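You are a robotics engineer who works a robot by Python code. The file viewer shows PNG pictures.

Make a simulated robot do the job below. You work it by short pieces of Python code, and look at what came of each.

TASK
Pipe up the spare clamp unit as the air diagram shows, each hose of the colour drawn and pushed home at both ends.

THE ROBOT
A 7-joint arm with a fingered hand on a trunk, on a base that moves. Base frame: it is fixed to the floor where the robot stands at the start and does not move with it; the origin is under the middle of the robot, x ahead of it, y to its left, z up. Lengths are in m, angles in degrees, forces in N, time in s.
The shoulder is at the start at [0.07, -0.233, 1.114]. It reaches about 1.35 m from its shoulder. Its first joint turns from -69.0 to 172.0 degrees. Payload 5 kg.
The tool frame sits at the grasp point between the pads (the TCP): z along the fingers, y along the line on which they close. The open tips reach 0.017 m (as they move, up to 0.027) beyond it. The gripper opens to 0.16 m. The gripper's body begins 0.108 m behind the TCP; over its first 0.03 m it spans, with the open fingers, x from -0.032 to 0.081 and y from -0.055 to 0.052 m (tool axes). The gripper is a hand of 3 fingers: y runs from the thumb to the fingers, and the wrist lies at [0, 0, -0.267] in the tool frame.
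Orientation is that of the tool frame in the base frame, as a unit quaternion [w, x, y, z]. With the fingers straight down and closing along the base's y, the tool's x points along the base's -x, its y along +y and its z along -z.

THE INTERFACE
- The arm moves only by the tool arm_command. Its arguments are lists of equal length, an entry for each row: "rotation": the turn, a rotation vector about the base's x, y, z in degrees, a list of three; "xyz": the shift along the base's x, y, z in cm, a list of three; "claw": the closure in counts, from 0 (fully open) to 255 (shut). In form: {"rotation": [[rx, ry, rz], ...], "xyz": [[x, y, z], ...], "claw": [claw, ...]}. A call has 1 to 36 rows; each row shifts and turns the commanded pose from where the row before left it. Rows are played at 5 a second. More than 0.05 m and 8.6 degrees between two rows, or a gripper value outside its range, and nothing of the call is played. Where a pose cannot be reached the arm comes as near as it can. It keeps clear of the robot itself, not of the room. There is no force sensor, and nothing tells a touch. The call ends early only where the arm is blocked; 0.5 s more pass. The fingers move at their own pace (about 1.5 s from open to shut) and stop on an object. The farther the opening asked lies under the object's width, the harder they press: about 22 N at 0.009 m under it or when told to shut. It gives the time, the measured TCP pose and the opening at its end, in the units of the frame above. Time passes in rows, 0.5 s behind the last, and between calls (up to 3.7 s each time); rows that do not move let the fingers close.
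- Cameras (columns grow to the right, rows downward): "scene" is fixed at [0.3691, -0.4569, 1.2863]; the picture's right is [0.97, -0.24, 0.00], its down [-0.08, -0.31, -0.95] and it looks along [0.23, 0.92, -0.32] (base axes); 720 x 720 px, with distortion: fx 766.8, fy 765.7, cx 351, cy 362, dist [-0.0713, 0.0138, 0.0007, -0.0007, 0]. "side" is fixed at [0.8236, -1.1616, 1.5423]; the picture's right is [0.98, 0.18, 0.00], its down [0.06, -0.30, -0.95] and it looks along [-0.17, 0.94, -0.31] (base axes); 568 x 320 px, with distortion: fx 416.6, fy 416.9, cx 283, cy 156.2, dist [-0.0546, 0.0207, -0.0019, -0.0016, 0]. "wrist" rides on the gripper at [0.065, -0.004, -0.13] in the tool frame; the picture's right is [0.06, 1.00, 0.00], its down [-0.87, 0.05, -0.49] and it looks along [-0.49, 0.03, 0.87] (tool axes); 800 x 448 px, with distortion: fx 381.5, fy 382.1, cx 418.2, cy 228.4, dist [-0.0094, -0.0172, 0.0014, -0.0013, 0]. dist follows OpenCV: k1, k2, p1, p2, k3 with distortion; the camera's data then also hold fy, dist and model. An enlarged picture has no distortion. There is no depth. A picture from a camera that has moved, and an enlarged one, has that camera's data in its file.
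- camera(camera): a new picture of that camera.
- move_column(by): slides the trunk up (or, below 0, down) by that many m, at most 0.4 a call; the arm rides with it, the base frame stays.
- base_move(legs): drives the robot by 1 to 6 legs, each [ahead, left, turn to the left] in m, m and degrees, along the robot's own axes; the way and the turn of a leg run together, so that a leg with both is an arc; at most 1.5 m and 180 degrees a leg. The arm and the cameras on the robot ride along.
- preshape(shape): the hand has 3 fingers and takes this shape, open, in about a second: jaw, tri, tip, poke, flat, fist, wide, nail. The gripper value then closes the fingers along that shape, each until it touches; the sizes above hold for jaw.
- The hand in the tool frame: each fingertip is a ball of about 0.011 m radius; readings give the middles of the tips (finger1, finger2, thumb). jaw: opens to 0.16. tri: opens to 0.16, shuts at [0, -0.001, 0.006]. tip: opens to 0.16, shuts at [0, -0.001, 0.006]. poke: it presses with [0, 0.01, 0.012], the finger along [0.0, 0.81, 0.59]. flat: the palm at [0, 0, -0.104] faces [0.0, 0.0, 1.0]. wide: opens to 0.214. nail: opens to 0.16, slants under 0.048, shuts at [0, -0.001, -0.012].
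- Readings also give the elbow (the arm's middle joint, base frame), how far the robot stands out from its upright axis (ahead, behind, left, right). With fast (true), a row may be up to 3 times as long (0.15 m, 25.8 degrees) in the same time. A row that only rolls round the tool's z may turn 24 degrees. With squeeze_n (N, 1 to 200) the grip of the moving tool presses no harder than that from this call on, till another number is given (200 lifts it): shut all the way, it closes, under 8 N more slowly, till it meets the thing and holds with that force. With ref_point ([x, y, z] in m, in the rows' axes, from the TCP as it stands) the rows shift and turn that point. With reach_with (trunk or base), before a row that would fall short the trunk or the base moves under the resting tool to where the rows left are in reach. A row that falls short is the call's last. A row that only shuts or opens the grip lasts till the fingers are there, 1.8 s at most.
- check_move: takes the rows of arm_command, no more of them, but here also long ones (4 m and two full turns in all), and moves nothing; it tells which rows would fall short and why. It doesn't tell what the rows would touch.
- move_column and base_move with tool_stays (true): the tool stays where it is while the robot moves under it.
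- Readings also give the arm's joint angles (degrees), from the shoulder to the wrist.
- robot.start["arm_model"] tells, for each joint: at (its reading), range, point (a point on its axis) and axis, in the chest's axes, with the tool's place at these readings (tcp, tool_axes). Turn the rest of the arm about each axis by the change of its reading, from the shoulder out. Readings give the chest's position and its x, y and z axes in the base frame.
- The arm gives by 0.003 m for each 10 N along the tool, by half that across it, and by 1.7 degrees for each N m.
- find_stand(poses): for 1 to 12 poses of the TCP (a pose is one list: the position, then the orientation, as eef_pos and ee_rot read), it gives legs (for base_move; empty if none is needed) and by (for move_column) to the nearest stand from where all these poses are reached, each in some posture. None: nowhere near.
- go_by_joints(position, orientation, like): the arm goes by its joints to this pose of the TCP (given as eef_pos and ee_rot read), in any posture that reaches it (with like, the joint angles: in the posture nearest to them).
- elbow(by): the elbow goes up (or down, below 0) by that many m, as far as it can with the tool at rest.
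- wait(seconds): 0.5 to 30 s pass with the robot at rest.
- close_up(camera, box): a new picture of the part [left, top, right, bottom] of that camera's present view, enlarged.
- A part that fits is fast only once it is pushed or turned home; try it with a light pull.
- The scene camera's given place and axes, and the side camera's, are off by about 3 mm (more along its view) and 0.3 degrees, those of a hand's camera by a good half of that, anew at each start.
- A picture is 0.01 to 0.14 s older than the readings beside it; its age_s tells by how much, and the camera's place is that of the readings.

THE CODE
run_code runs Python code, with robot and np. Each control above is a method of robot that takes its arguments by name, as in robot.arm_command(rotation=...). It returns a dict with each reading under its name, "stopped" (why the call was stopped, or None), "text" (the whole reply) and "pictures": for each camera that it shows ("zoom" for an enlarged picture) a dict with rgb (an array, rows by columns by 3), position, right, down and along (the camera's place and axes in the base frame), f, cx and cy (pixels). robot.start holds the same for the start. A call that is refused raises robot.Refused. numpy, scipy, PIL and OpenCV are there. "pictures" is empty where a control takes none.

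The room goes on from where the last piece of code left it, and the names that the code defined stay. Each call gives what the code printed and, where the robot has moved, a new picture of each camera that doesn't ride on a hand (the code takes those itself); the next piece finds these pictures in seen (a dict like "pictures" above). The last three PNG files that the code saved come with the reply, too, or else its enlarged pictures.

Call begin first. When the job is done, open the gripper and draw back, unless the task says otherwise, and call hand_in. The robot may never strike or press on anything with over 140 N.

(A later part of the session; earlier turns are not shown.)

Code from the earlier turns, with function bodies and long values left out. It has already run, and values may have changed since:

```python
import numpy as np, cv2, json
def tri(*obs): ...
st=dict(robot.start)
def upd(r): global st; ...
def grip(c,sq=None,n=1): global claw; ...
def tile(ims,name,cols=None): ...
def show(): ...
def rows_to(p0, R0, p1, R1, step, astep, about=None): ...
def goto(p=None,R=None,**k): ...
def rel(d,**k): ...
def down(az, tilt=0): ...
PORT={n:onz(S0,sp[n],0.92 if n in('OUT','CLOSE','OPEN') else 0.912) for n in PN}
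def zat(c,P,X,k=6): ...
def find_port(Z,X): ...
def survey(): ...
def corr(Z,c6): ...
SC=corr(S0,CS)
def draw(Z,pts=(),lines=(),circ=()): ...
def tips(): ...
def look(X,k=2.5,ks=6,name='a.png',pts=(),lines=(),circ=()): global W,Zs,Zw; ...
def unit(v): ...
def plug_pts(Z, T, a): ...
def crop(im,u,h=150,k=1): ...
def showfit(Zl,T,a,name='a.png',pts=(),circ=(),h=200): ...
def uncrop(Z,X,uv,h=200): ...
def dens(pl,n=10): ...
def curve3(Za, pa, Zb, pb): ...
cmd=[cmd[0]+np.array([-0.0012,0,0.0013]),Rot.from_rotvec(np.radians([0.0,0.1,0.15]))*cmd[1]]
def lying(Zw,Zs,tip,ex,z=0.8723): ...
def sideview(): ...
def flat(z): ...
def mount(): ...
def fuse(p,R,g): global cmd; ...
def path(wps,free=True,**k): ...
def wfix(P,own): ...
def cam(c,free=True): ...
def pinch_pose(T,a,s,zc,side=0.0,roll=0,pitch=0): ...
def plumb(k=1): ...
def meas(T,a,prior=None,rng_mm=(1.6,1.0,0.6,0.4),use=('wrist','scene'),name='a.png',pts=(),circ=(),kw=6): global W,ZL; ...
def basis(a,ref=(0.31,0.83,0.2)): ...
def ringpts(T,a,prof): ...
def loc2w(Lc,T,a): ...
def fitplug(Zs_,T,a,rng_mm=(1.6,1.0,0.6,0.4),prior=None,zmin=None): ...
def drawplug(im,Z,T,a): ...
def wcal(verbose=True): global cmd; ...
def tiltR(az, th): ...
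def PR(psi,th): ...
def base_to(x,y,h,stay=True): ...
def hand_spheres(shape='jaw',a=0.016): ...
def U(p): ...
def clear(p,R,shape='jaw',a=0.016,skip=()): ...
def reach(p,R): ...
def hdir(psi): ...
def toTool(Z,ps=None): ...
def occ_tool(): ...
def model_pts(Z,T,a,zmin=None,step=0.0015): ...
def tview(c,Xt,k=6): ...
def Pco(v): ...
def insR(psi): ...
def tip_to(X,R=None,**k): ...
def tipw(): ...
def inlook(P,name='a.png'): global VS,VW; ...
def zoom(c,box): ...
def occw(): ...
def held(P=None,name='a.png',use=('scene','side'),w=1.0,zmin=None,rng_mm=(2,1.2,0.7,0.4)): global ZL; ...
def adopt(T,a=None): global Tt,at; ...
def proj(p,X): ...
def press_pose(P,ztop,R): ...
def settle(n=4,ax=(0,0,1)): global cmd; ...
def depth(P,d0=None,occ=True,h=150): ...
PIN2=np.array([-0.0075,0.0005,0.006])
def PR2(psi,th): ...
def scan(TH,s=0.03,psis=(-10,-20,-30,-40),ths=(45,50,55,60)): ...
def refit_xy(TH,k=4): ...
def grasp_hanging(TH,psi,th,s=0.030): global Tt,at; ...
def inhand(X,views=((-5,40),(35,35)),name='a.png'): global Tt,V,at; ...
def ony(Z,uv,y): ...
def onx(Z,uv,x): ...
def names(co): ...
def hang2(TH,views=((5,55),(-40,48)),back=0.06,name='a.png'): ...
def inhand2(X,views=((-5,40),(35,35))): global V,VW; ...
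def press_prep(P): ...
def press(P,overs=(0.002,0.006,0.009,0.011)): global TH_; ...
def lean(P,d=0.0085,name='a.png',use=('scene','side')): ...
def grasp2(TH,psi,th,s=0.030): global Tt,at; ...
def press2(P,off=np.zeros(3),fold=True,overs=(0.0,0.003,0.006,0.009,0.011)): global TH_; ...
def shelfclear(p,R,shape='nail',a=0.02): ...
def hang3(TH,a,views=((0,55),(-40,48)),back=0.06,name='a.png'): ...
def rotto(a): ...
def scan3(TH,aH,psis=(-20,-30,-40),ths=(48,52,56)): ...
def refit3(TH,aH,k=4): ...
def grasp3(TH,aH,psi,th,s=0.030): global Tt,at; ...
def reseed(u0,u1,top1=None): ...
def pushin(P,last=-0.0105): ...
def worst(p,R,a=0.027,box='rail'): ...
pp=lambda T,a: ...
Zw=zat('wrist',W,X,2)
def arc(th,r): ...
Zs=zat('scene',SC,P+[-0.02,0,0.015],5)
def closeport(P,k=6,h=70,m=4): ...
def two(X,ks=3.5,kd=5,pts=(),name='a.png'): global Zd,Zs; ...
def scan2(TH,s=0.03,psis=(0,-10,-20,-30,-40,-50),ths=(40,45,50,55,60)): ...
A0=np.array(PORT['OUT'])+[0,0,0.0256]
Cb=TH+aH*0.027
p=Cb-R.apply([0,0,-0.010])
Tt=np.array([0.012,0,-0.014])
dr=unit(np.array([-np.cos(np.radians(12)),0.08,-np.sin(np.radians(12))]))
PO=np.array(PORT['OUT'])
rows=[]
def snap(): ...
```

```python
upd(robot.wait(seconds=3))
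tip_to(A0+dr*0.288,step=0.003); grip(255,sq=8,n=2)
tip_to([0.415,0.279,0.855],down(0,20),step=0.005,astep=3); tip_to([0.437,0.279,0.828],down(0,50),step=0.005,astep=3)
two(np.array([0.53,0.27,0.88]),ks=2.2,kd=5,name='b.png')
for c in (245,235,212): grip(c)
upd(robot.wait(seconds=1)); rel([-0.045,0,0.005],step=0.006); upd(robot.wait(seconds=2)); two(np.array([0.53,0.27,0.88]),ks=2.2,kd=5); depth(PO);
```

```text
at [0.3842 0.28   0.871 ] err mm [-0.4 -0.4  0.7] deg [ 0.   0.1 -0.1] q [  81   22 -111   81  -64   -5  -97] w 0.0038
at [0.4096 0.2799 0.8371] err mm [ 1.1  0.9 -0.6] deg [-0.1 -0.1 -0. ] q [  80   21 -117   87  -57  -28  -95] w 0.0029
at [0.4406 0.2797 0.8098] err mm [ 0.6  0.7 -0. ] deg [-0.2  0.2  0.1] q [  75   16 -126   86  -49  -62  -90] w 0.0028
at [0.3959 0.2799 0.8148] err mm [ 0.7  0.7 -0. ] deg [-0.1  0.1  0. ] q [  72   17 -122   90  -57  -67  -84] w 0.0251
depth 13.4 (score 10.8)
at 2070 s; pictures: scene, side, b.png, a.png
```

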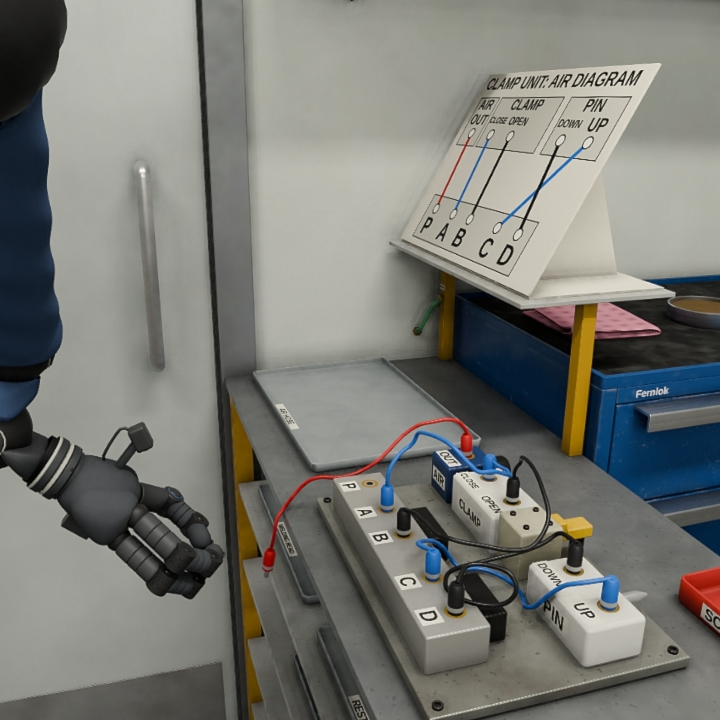

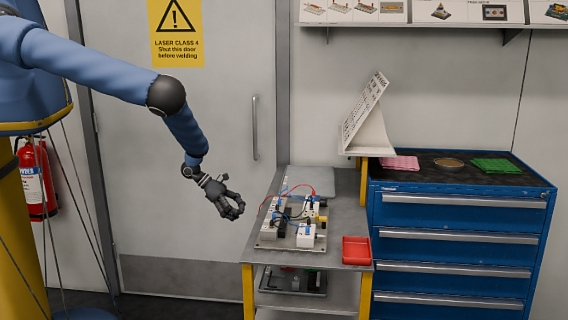

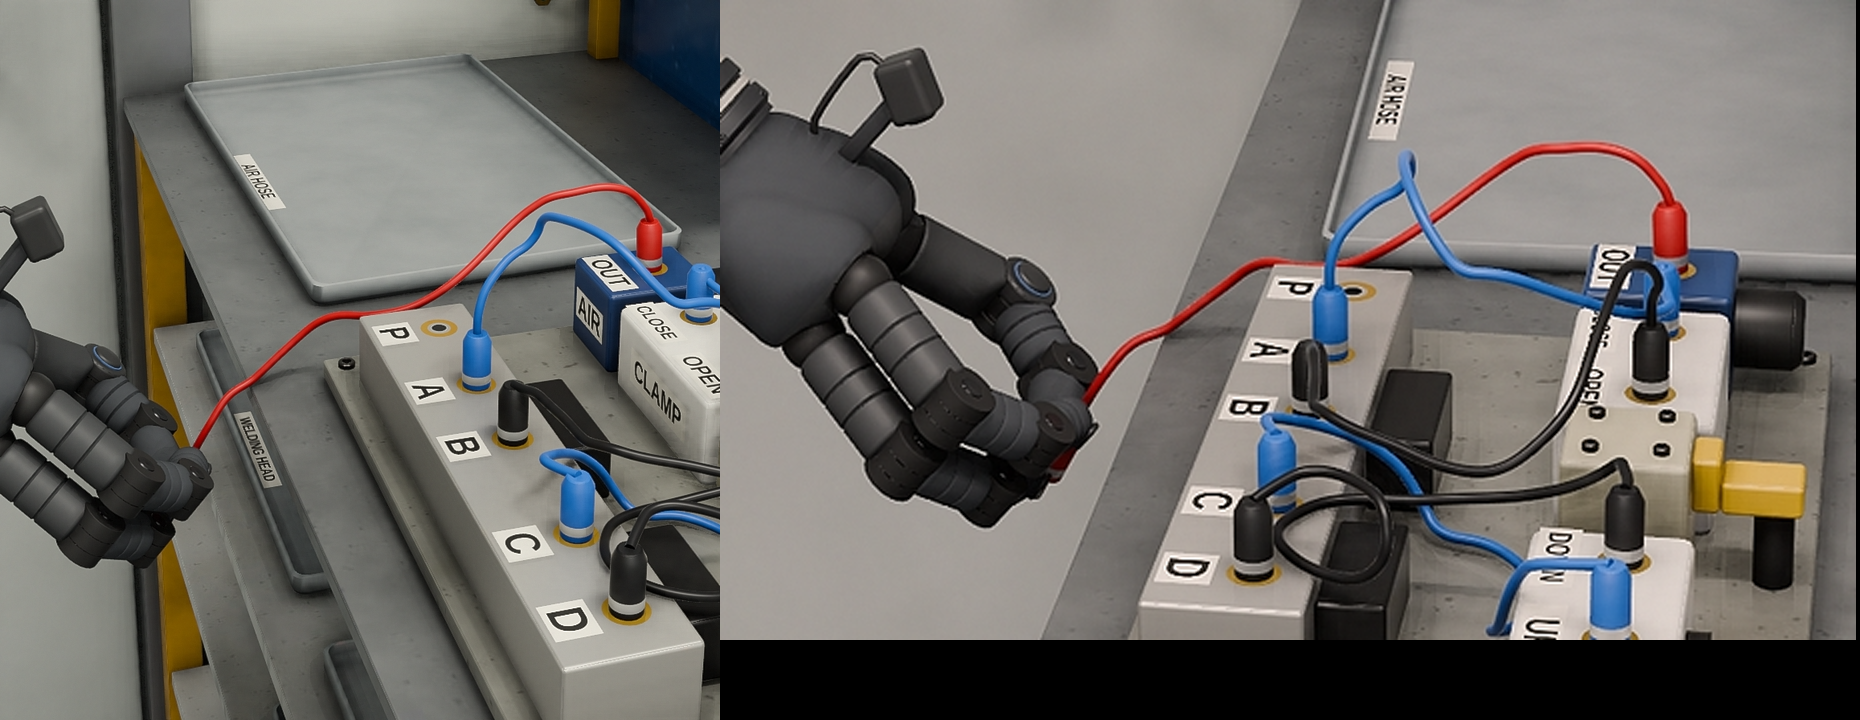

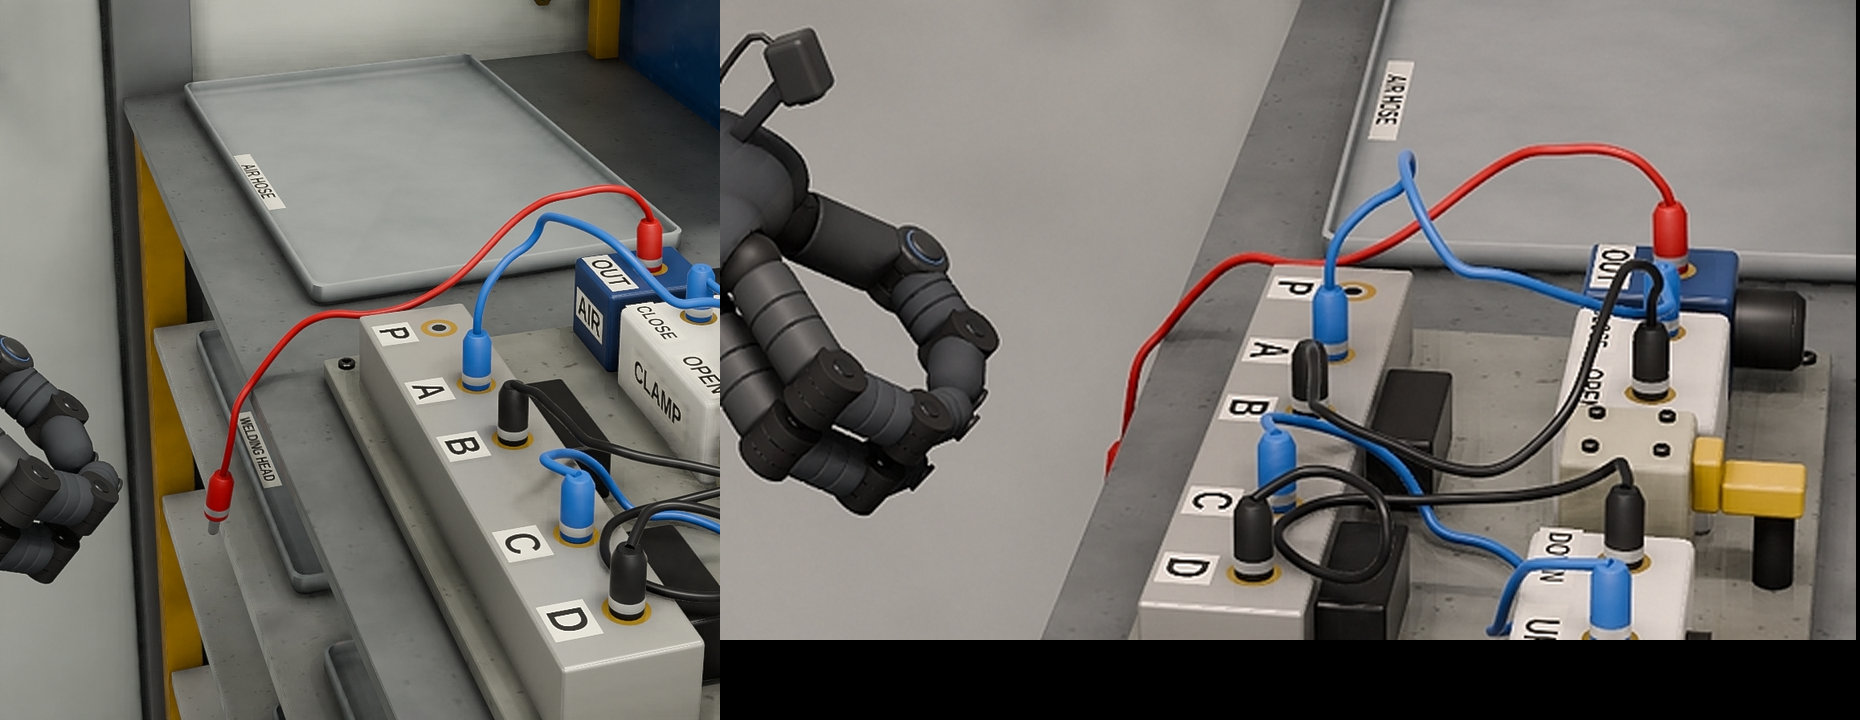

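```python
goto([0.38,0.29,0.83],step=0.01); upd(robot.preshape(shape='jaw')); grip(203,sq=200)
goto([0.385,0.31,0.825],PR2(-35,50),step=0.01,astep=4); settle(2)
look(np.array([0.455,0.275,0.80]),k=2,ks=6)
```

```text
at [0.3797 0.2895 0.8289] err mm [-0.3 -0.5 -1.1] deg [-0.1  0.1  0. ] q [  71   17 -118   92  -64  -69  -81] w 0.0251
at [0.3848 0.3103 0.826 ] err mm [-0.2  0.3  1. ] deg [ 0.1 -0.2  0.2] q [  77  -11 -139   63  -84  -22  -63] w 0.0324
settle [-0.2 -1.4  0.4] sd [0.3 0.1 0.1]
at 2078 s; pictures: scene, side, a.png
```

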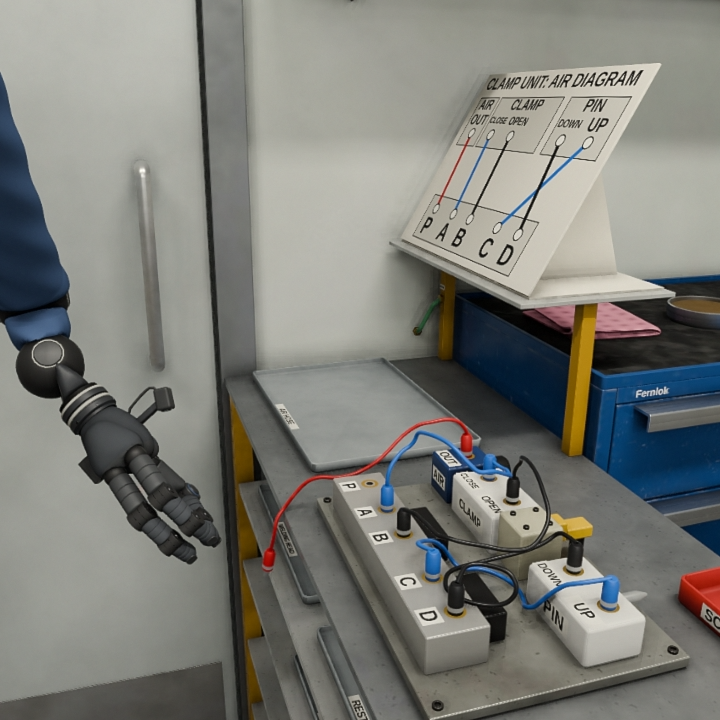

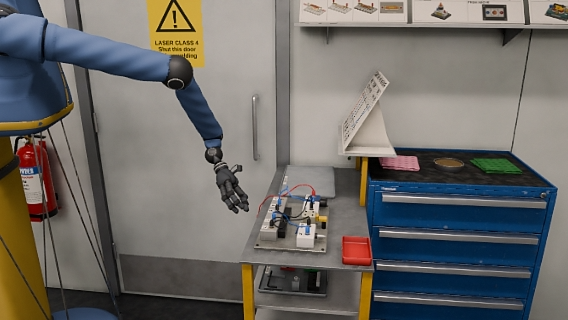

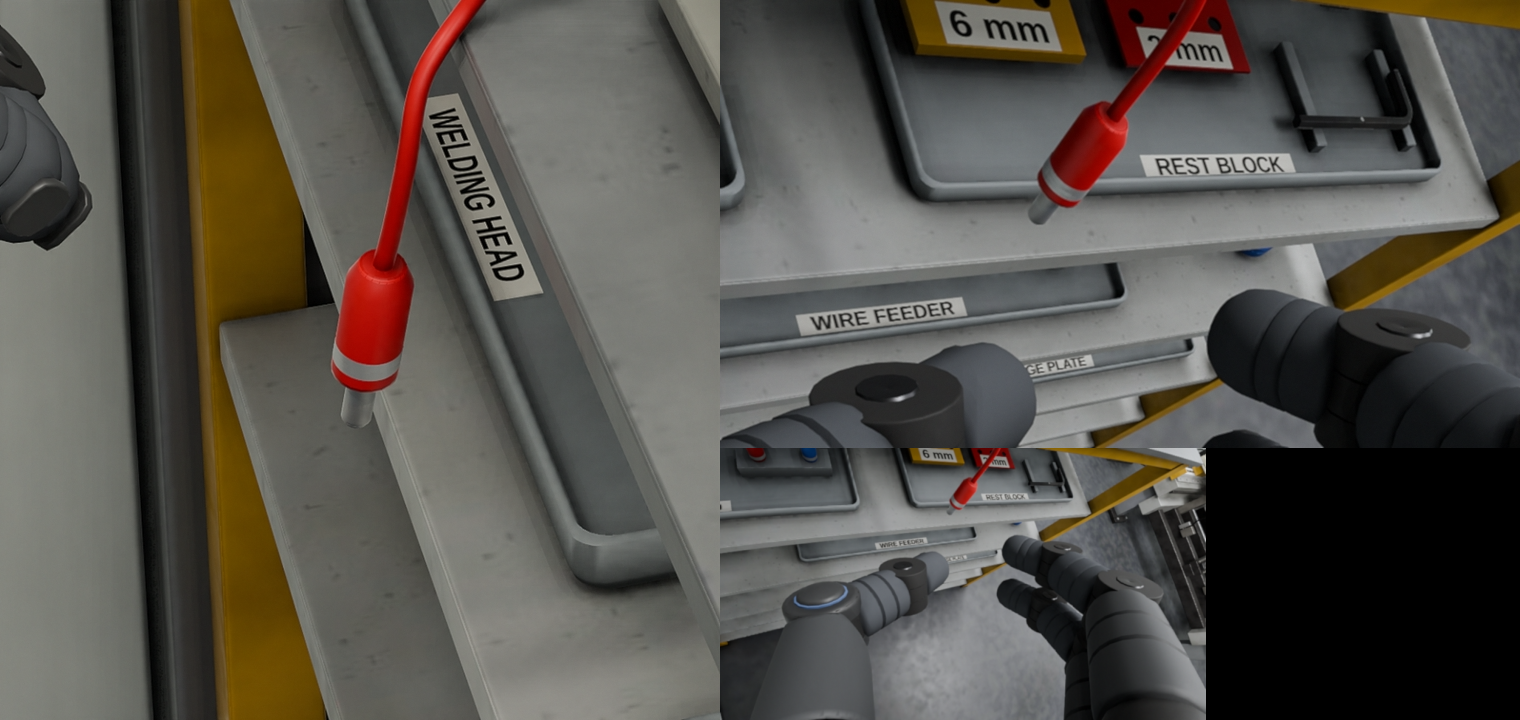

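```python
import inspect
TH,e=tri((Zs,(355,424)),(Zw,(318,217))); top,e2=tri((Zs,(385,262)),(Zw,(393,114))); aH=unit(top-TH)
print(TH,e,top,e2,np.linalg.norm(top-TH),aH)
for psi in (0,-15,-25,-35,-45):
    row=[]
    for th in (45,50,55,60,65):
        R=PR2(psi,th); p=TH+aH*.03-R.apply(PIN2); c=clear(p,R,a=0.027); k=list(c); c2=clear(p,R,a=0.002); k2=list(c2)
        row.append('%d:%s %.0f/%.0f %s'%(th,k[0],c[k[0]],c2[k2[0]],'ok' if reach(p,R) else 'NO'))
    print(psi,row)
look(TH+aH*.02,pts=[TH,top])
```

```text
[0.4543 0.2885 0.7761] [0.0003 0.0003] [0.4603 0.2827 0.8143] [0.0007 0.0007] 0.03913882789196832 [ 0.1524 -0.1479  0.9772]
0 ['45:top -10/-1 ok', '50:top -8/-0 ok', '55:rail -5/1 ok', '60:rail -2/2 ok', '65:rail 0/3 ok']
-15 ['45:rail -5/-2 ok', '50:rail -3/-2 ok', '55:rail -1/-1 ok', '60:rail 2/-0 ok', '65:rail 4/1 ok']
-25 ['45:rail -2/-2 ok', '50:rail 0/-2 ok', '55:rail 2/-2 ok', '60:rail 5/-1 ok', '65:rail 7/0 ok']
-35 ['45:rail 2/-2 ok', '50:rail 4/-2 ok', '55:rail 6/-2 ok', '60:rail 8/-1 ok', '65:rail 10/-0 NO']
-45 ['45:rail -5/-2 ok', '50:rail -2/-2 ok', '55:rail 1/-2 ok', '60:rail 5/-1 NO', '65:rail 9/-0 NO']
at 2078 s; pictures: scene, side, a.png
```

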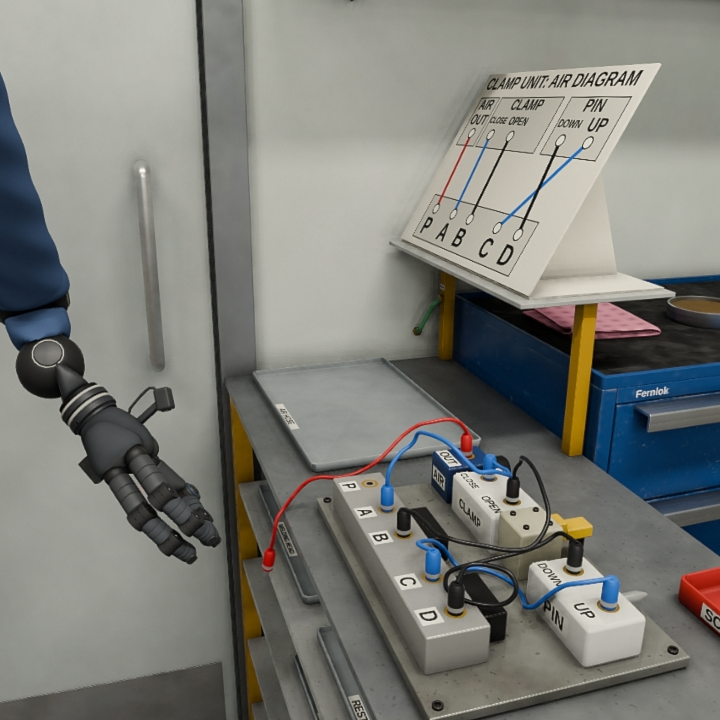

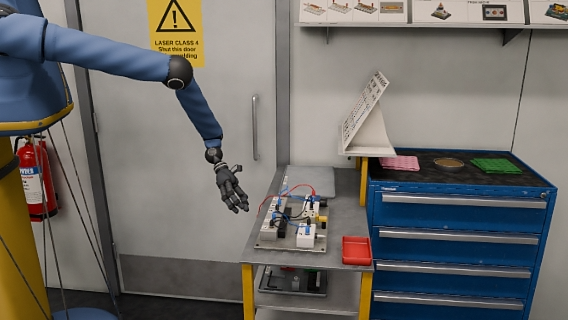

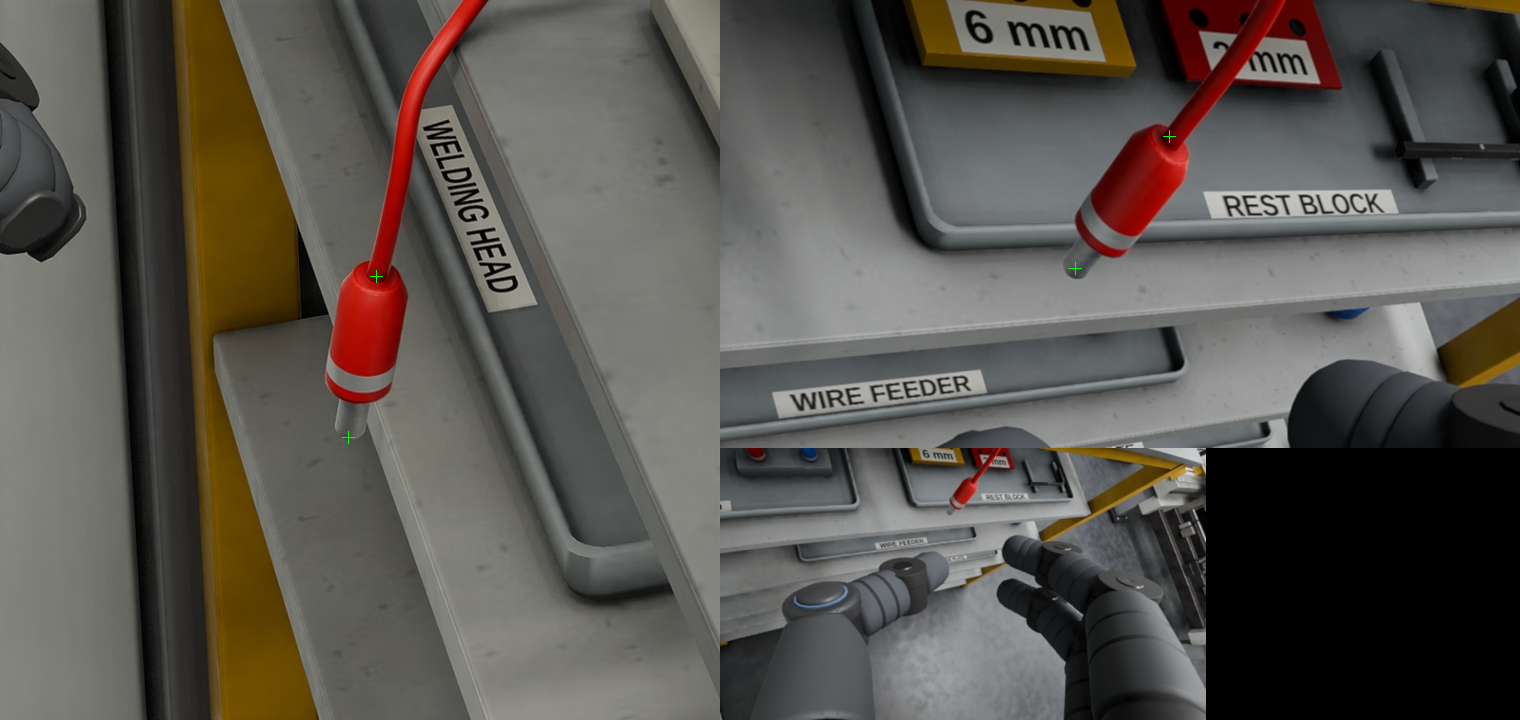

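```python
for psi,th in ((0,50),(-38,48)):
    R=PR2(psi,th); p=TH+aH*.03-R.apply(PIN2)-0.065*hdir(psi); print(p,clear(p,R,a=.027),reach(p,R))
TH,aH=hang3(TH,aH,views=((0,50),(-38,48)),back=.065)
for psi in (-25,-30,-35,-40):
    row=[]
    for th in (42,45,48,52,56):
        R=PR2(psi,th); p=TH+aH*.03-R.apply(PIN2); c=clear(p,R,a=0.027); k=list(c); c2=clear(p,R,a=0.002); k2=list(c2)
        row.append('%d:%s %.0f/%.0f %s'%(th,k[0],c[k[0]],c2[k2[0]],'ok' if reach(p,R) else 'NO'))
    print(psi,row)
```

```text
[0.3936 0.2886 0.8139] {'top': np.float64(54.8), 'rail': np.float64(58.0), 'plate': np.float64(95.1)} True
[0.4105 0.3276 0.8139] {'rail': np.float64(50.3), 'top': np.float64(51.4), 'plate': np.float64(93.0)} True
settle [-0.9  0.3 -0.8] sd [0.2 0.5 0.6]
settle [1.  0.6 1.1] sd [0.1 0.6 0.3]
hang [0.4537 0.2894 0.7744] [ 0.1426 -0.1779  0.9737] moved [-0.6  0.9 -1.7]
-25 ['42:rail -2/-1 ok', '45:rail -1/-1 ok', '48:rail 0/-0 ok', '52:rail 2/-0 ok', '56:rail 4/0 ok']
-30 ['42:rail 0/-1 ok', '45:rail 1/-0 ok', '48:rail 2/-0 ok', '52:rail 4/-0 ok', '56:rail 6/-0 ok']
-35 ['42:rail 2/-1 ok', '45:rail 3/-0 ok', '48:rail 4/-0 ok', '52:rail 6/-0 ok', '56:rail 7/-0 ok']
-40 ['42:rail 2/-0 ok', '45:rail 3/-0 ok', '48:rail 5/-0 ok', '52:rail 7/-0 ok', '56:rail 9/-0 ok']
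at 2085 s; pictures: scene, side, a.png
```

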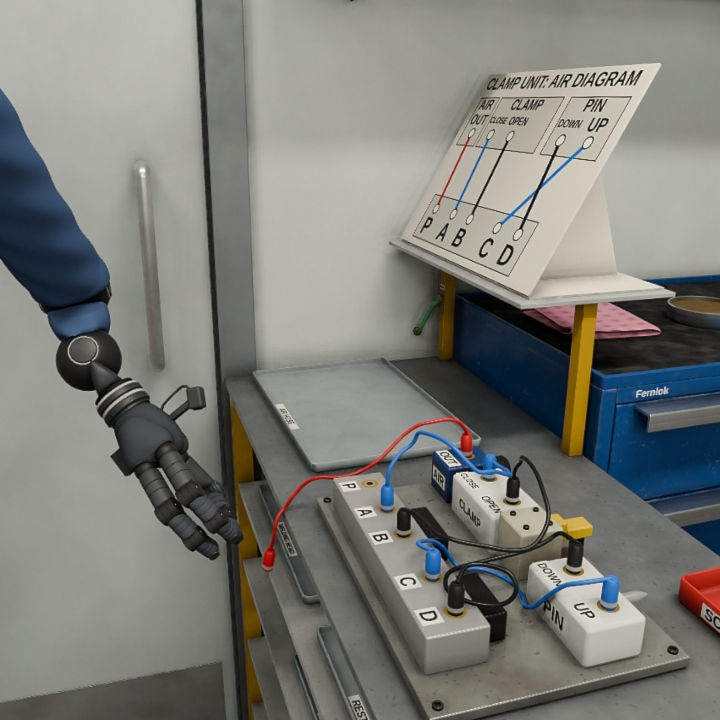

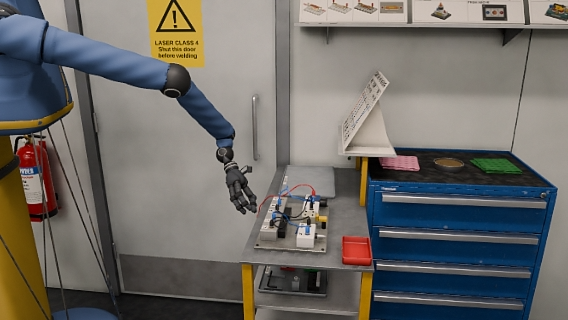

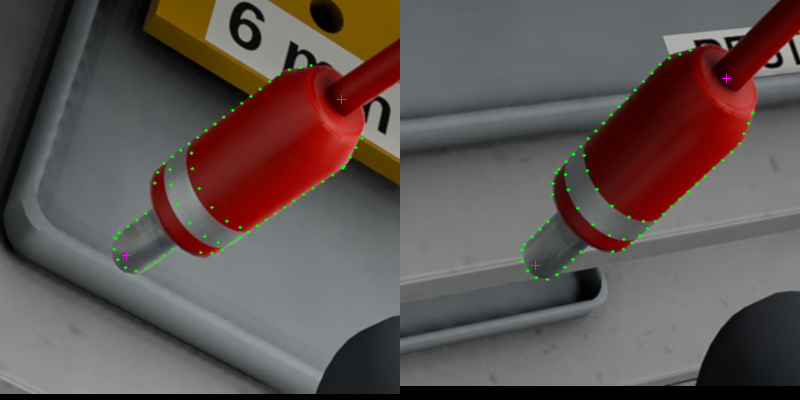

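```python
R=PR2(-38,45); p=TH+aH*.03-R.apply(PIN2); print(clear(p,R,a=.027),clear(p,R,a=.002),reach(p,R))
wp=grasp3(TH+[0,0,.0005],aH,-38,45)
print(wp)
```

```text
{'rail': np.float64(4.5), 'top': np.float64(9.4), 'plate': np.float64(47.5)} {'rail': np.float64(-0.1), 'top': np.float64(7.5), 'plate': np.float64(45.0)} True
at [0.424  0.3104 0.8114] err mm [-0.7 -1.6 -1.2] deg [-0.2 -0.2  0.4] q [  75   -8 -133   55  -82  -23  -73] w 0.0324
settle [-0.2 -0.1 -0.4] sd [0.6 0.5 0.7]
refit [-0.9  0.9 -0.1] [ 0.13 -0.16  0.98]
at [0.4595 0.2853 0.814 ] err mm [-0.2 -2.2  1.5] deg [-0. -0.  0.] q [  76   -6 -133   54  -79  -23  -76] w 0.0324
pose err [ 0.2 -2.5  1. ]
refit [ 0.7  0.6 -0.1] [ 0.14 -0.16  0.98]
at [0.4616 0.2896 0.8136] err mm [0.6 0.8 1.2] deg [-0. -0. -0.] q [  75   -6 -133   53  -79  -23  -77] w 0.0324
[[0.0148, 0.0067, 0.0063], [-0.0147, 0.0136, 0.0068], [-0.0007, -0.0137, 0.0056]]
[[0.0146, 0.0027, 0.0056], [-0.0147, 0.0136, 0.0068], [-0.0005, -0.0124, 0.0039]]
[('rail', np.float64(10.5)), ('top', np.float64(22.0)), ('top', np.float64(25.3)), ('top', np.float64(54.7))]
at [0.4339 0.293  0.8295] err mm [-0.1  1.2  1.1] deg [ 0.1 -0.   0. ] q [  77   -5 -132   59  -82  -24  -72] w 0.0
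[[0.0153, 0.0009, 0.0044], [-0.0147, 0.0136, 0.0068], [-0.0005, -0.0124, 0.0039]]
[array([0.447 , 0.2908, 0.8154]), array([0.434 , 0.2918, 0.8284]), array([0.425 , 0.2918, 0.8624]), array([0.425 , 0.2918, 0.9124])]
at 2097 s; pictures: scene, side, a.png
```

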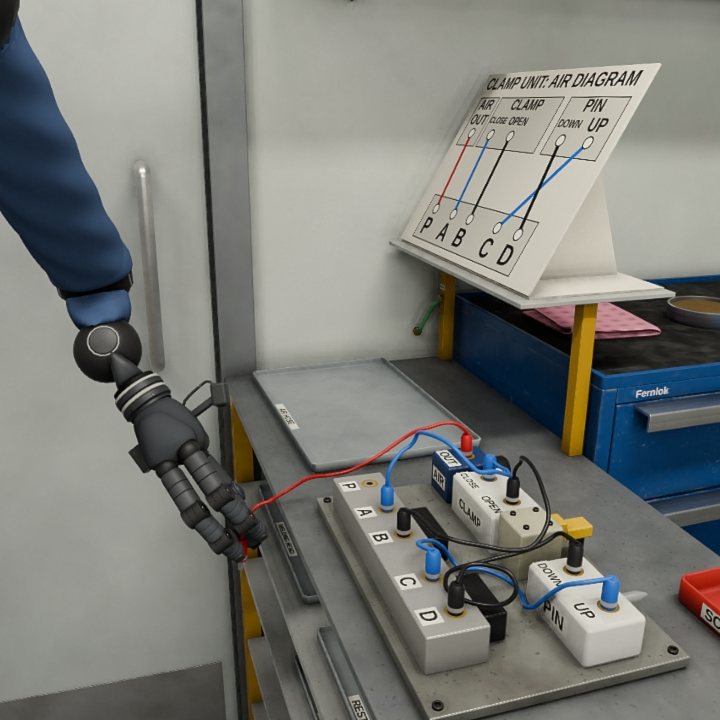

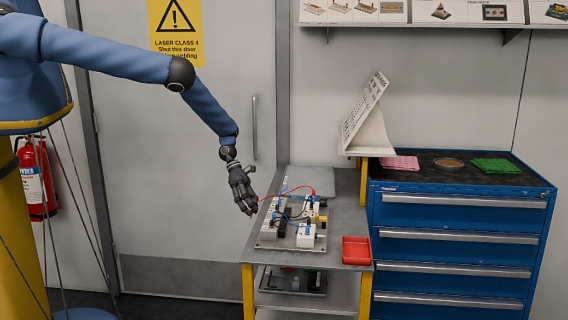

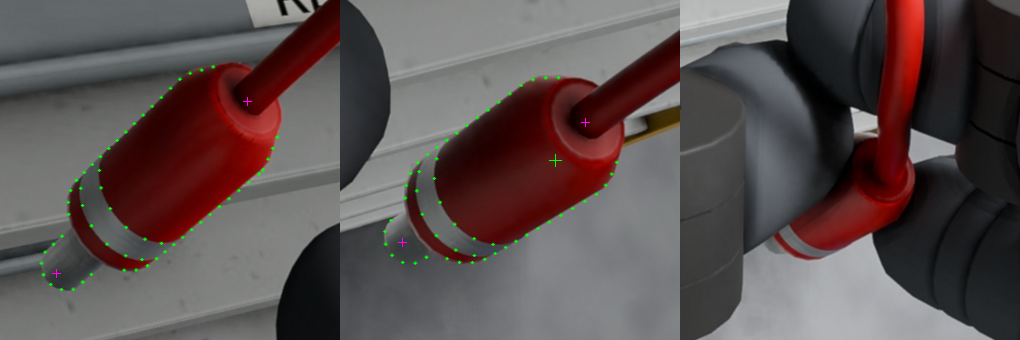

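```python
R=cmd[1]
w2=[np.array([0.431,0.2918,0.8624]),np.array([0.432,0.29,0.9124]),np.array([0.445,0.28,0.95])]
print([clear(p,R,a=.002) for p in w2])
path([(p,None) for p in w2],step=0.007); print(st['fingertips'])
tip_to([0.49,0.25,0.95],step=0.008); print(st['fingertips'])
two([0.58,0.24,0.96],ks=2.5,kd=4)
```

```text
[{'top': np.float64(19.4), 'rail': np.float64(26.7), 'plate': np.float64(58.8)}, {'top': np.float64(49.9), 'rail': np.float64(56.1), 'plate': np.float64(72.3)}, {'manifold': np.float64(71.8), 'top': np.float64(74.8), 'rail': np.float64(80.0)}]
at [0.4455 0.2799 0.9504] err mm [ 0.5 -0.1  0.4] deg [ 0.1 -0.  -0. ] q [  91   -4 -137   74  -82  -13  -66] w 0.0
[[0.0153, 0.0009, 0.0044], [-0.0147, 0.0136, 0.0068], [-0.0005, -0.0124, 0.0039]]
at [0.4904 0.253  0.9844] err mm [-0.2 -0.2 -1.2] deg [-0.2  0.  -0.1] q [  94   -1 -137   74  -81  -13  -70] w 0.0
[[0.0153, 0.0009, 0.0044], [-0.0147, 0.0136, 0.0068], [-0.0005, -0.0124, 0.0039]]
at 2103 s; pictures: scene, side, a.png
```

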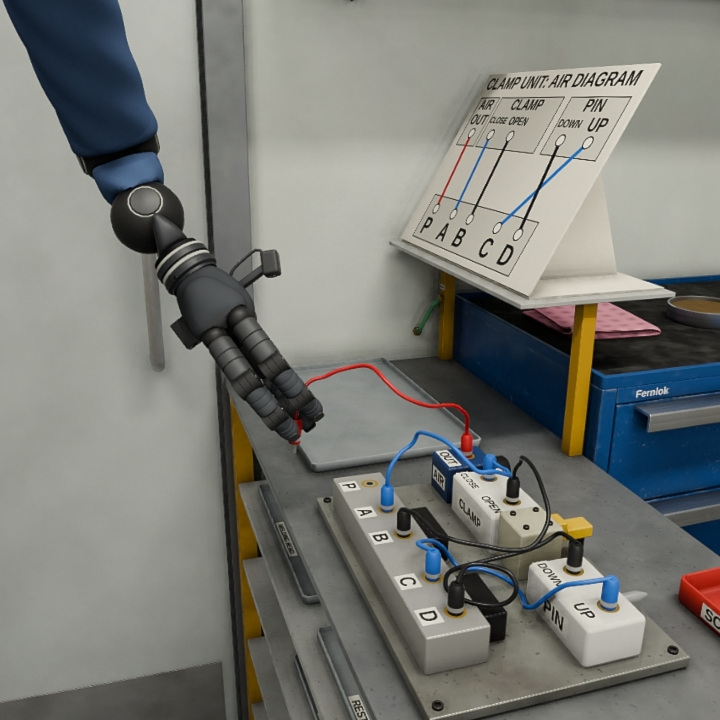

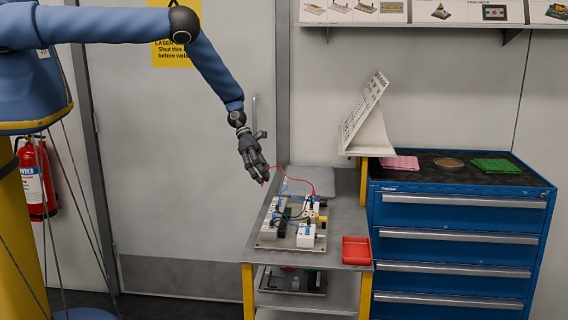

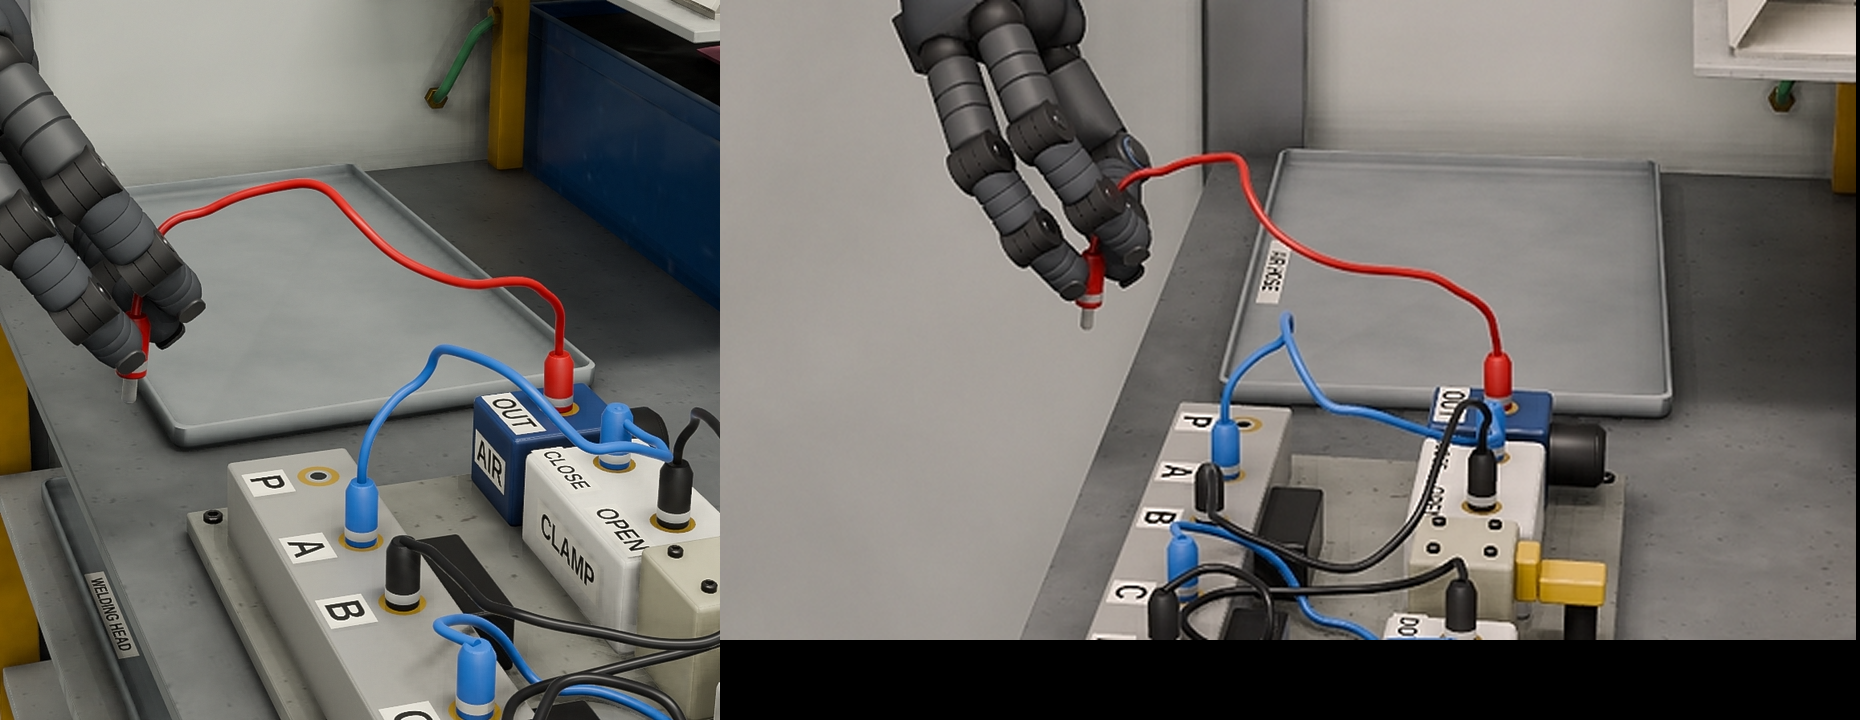

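```python
P=np.array(PORT['P'])
X=np.array([0.51,0.24,0.99])
for psi,th in ((-5,40),(35,35)):
    R=PR2(psi,th); print(reach(X-R.apply(Tt),R),clear(X-R.apply(Tt),R,a=.002))
for psi in (-20,-10,0,5,10,20):
    R=insR(psi); p=P+[0,0,-.0085]-R.apply(Tt); print(psi,reach(p,R),clear(p,R,a=.012),clear(p,R,a=.025))
T,a=inhand2(X)
```

```text
True {'A': np.float64(93.0), 'manifold': np.float64(94.6), 'B': np.float64(123.7)}
True {'A': np.float64(89.7), 'manifold': np.float64(93.7), 'B': np.float64(118.7)}
-20 True {'manifold': np.float64(5.8), 'A': np.float64(15.7), 'plate': np.float64(45.3)} {'manifold': np.float64(-0.2), 'A': np.float64(9.2), 'plate': np.float64(39.0)}
-10 True {'manifold': np.float64(5.8), 'A': np.float64(13.4), 'plate': np.float64(45.3)} {'manifold': np.float64(-0.3), 'A': np.float64(8.2), 'plate': np.float64(39.0)}
0 True {'manifold': np.float64(5.8), 'A': np.float64(12.3), 'plate': np.float64(45.3)} {'manifold': np.float64(-0.5), 'A': np.float64(9.1), 'plate': np.float64(39.0)}
5 True {'manifold': np.float64(5.8), 'A': np.float64(12.2), 'plate': np.float64(45.3)} {'manifold': np.float64(-0.5), 'A': np.float64(10.2), 'plate': np.float64(39.0)}
10 True {'manifold': np.float64(5.8), 'A': np.float64(12.5), 'plate': np.float64(45.3)} {'manifold': np.float64(-0.5), 'A': np.float64(11.6), 'plate': np.float64(39.0)}
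20 True {'manifold': np.float64(5.8), 'A': np.float64(14.0), 'plate': np.float64(45.3)} {'manifold': np.float64(-0.5), 'A': np.float64(15.4), 'plate': np.float64(39.0)}
settle [ 0.2 -0.3 -0.1] sd [0.3 0.2 0.4]
settle [-0.7 -0.2  0.6] sd [0.  0.8 0.9]
shift [-2.4  1.7  0.4] turn 14.0 s 0.0279 tilt 50.8
at 2112 s; pictures: scene, side, b.png, a.png
```

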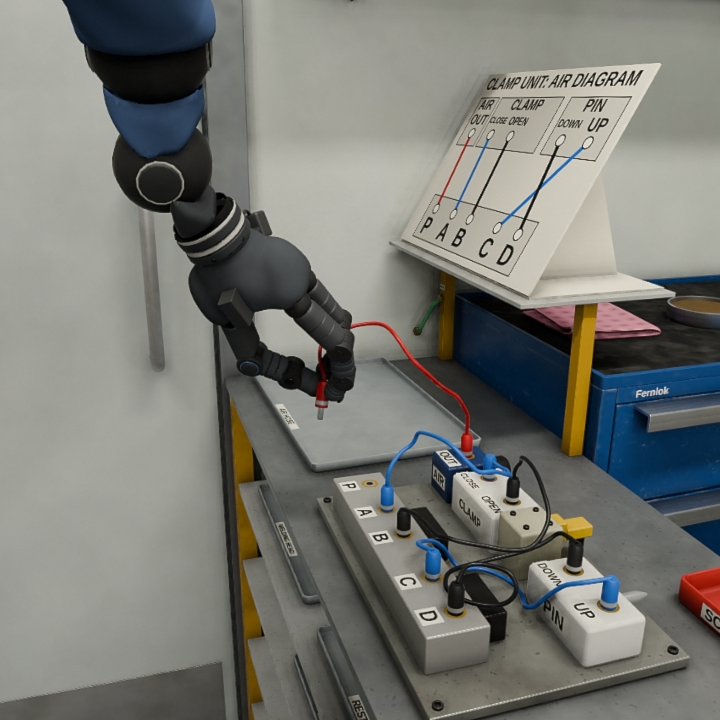

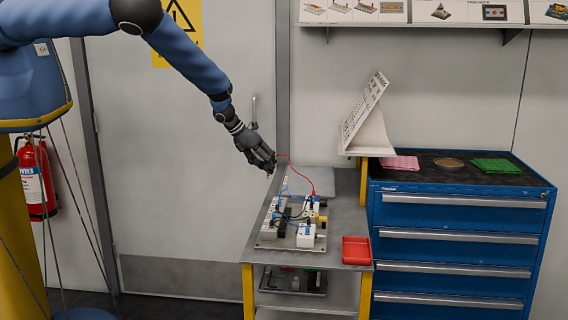

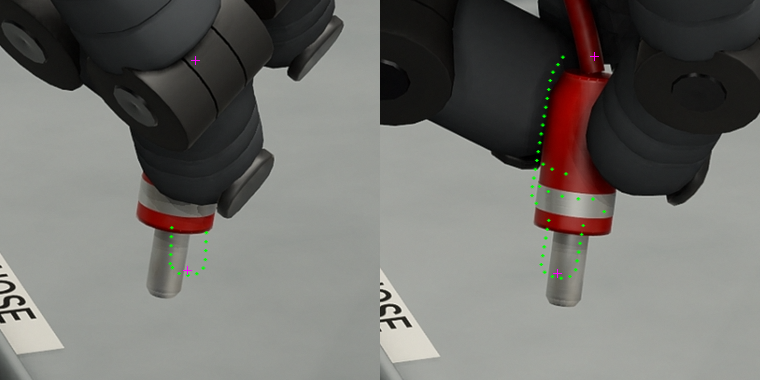

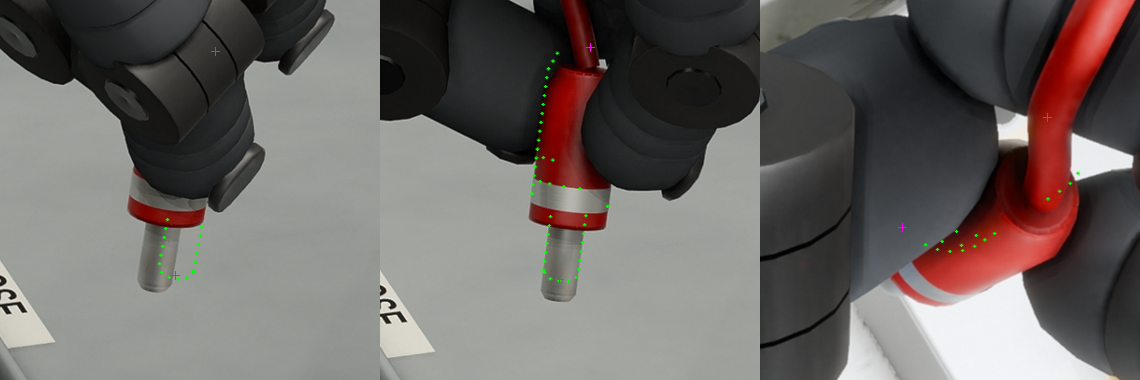

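```python
T,a=reseed((164,294),(563,302))
```

```text
[-0.0286 -0.0083  0.0255] [0.0003 0.0003]
[-0.0292 -0.0085  0.0258] [ 0.6301  0.3911 -0.6709] [ 0.6856  0.3411 -0.6431] s 0.0305 tilt 47.9
at 2112 s; pictures: a.png
```

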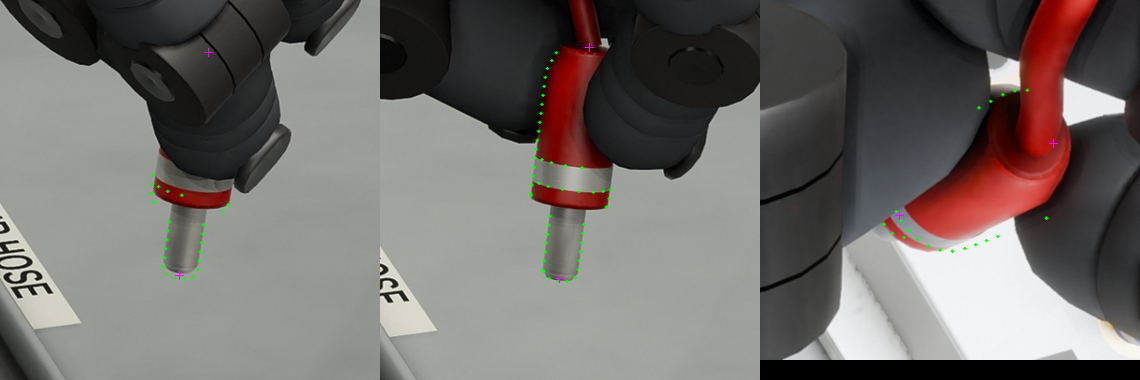

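```python
Tt,at=T,a
for psi in (-5,0,5,10,15):
    R=insR(psi); p=P+[0,0,-.0085]-R.apply(Tt); print(psi,reach(p,R),clear(p,R,a=.012),clear(p,R,a=.025))
R=insR(8)
tip_to(P+[-0.012,0.004,.04],R,step=0.008,astep=3)
tip_to(P+[0,0,.005],R,step=0.006); settle(2); T,a=held(P,use=('scene','side','wrist'),w=2)
```

```text
-5 True {'manifold': np.float64(10.6), 'A': np.float64(12.5), 'plate': np.float64(50.1)} {'A': np.float64(6.5), 'manifold': np.float64(6.8), 'plate': np.float64(45.5)}
0 True {'manifold': np.float64(10.6), 'A': np.float64(11.4), 'plate': np.float64(50.1)} {'A': np.float64(6.1), 'manifold': np.float64(6.8), 'plate': np.float64(45.5)}
5 True {'A': np.float64(10.6), 'manifold': np.float64(10.6), 'plate': np.float64(50.1)} {'A': np.float64(6.0), 'manifold': np.float64(6.6), 'plate': np.float64(45.5)}
10 True {'A': np.float64(10.2), 'manifold': np.float64(10.6), 'plate': np.float64(50.1)} {'A': np.float64(6.4), 'manifold': np.float64(6.5), 'plate': np.float64(45.5)}
15 True {'A': np.float64(10.2), 'manifold': np.float64(10.6), 'plate': np.float64(50.1)} {'manifold': np.float64(6.3), 'A': np.float64(7.4), 'plate': np.float64(45.5)}
at [0.5493 0.2479 0.9879] err mm [ 1.1  1.9 -1.5] deg [0.  0.  0.1] q [  89   28 -124   95  -41  -50 -142] w 0.0
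at [0.5631 0.2417 0.9559] err mm [ 2.9 -0.3  1.5] deg [ 0.1 -0.1  0.1] q [  88   28 -126   92  -37  -49 -145] w 0.0
settle [ 0.8 -0.4  0.9] sd [0.8 0.1 0.3]
tip-pred [-0.8  0.9 -0.6] tip-port [1.  0.3 5.8] lean deg [1.3 1.8]
at 2116 s; pictures: scene, side, a.png
```

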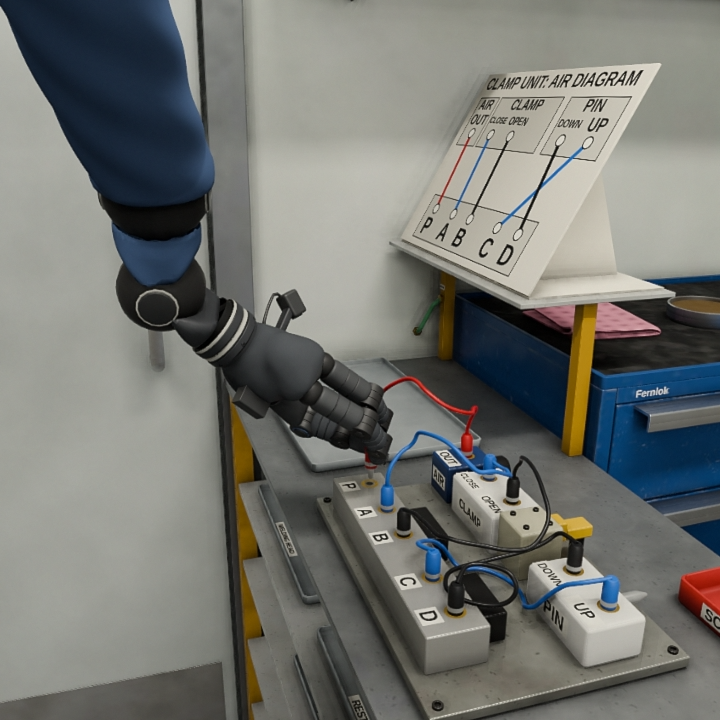

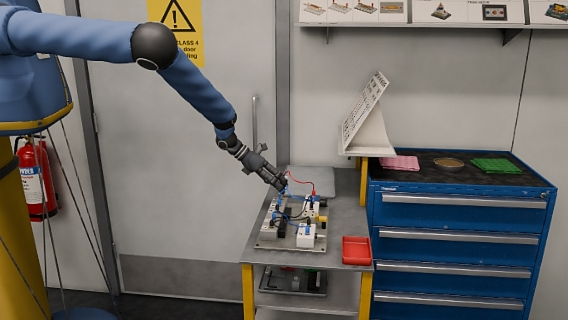

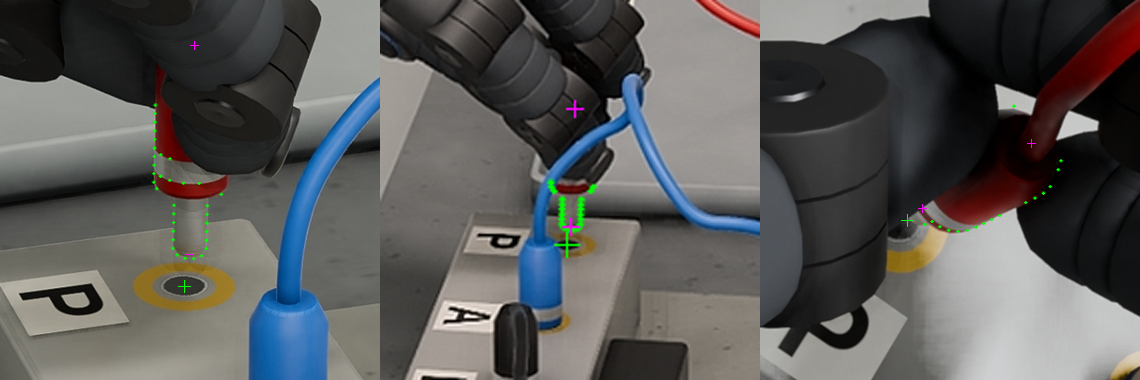

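```python
adopt(T); tip_to(P+[0,0,.002],R,free=False,step=0.003); settle(3); T,a=held(P,use=('scene','side','wrist'),w=2)
```

```text
at [0.5602 0.2409 0.9519] err mm [-0.8 -0.2 -0.1] deg [-0.   0.1 -0.4] q [  88   28 -126   92  -37  -49 -144] w 0.0
settle [-0.9 -0.3 -0.5] sd [0.1 0.1 0.4]
tip-pred [ 0.6  0.2 -0.4] tip-port [-0.3 -0.1  1.8] lean deg [1.2 0.5]
at 2118 s; pictures: scene, side, a.png
```

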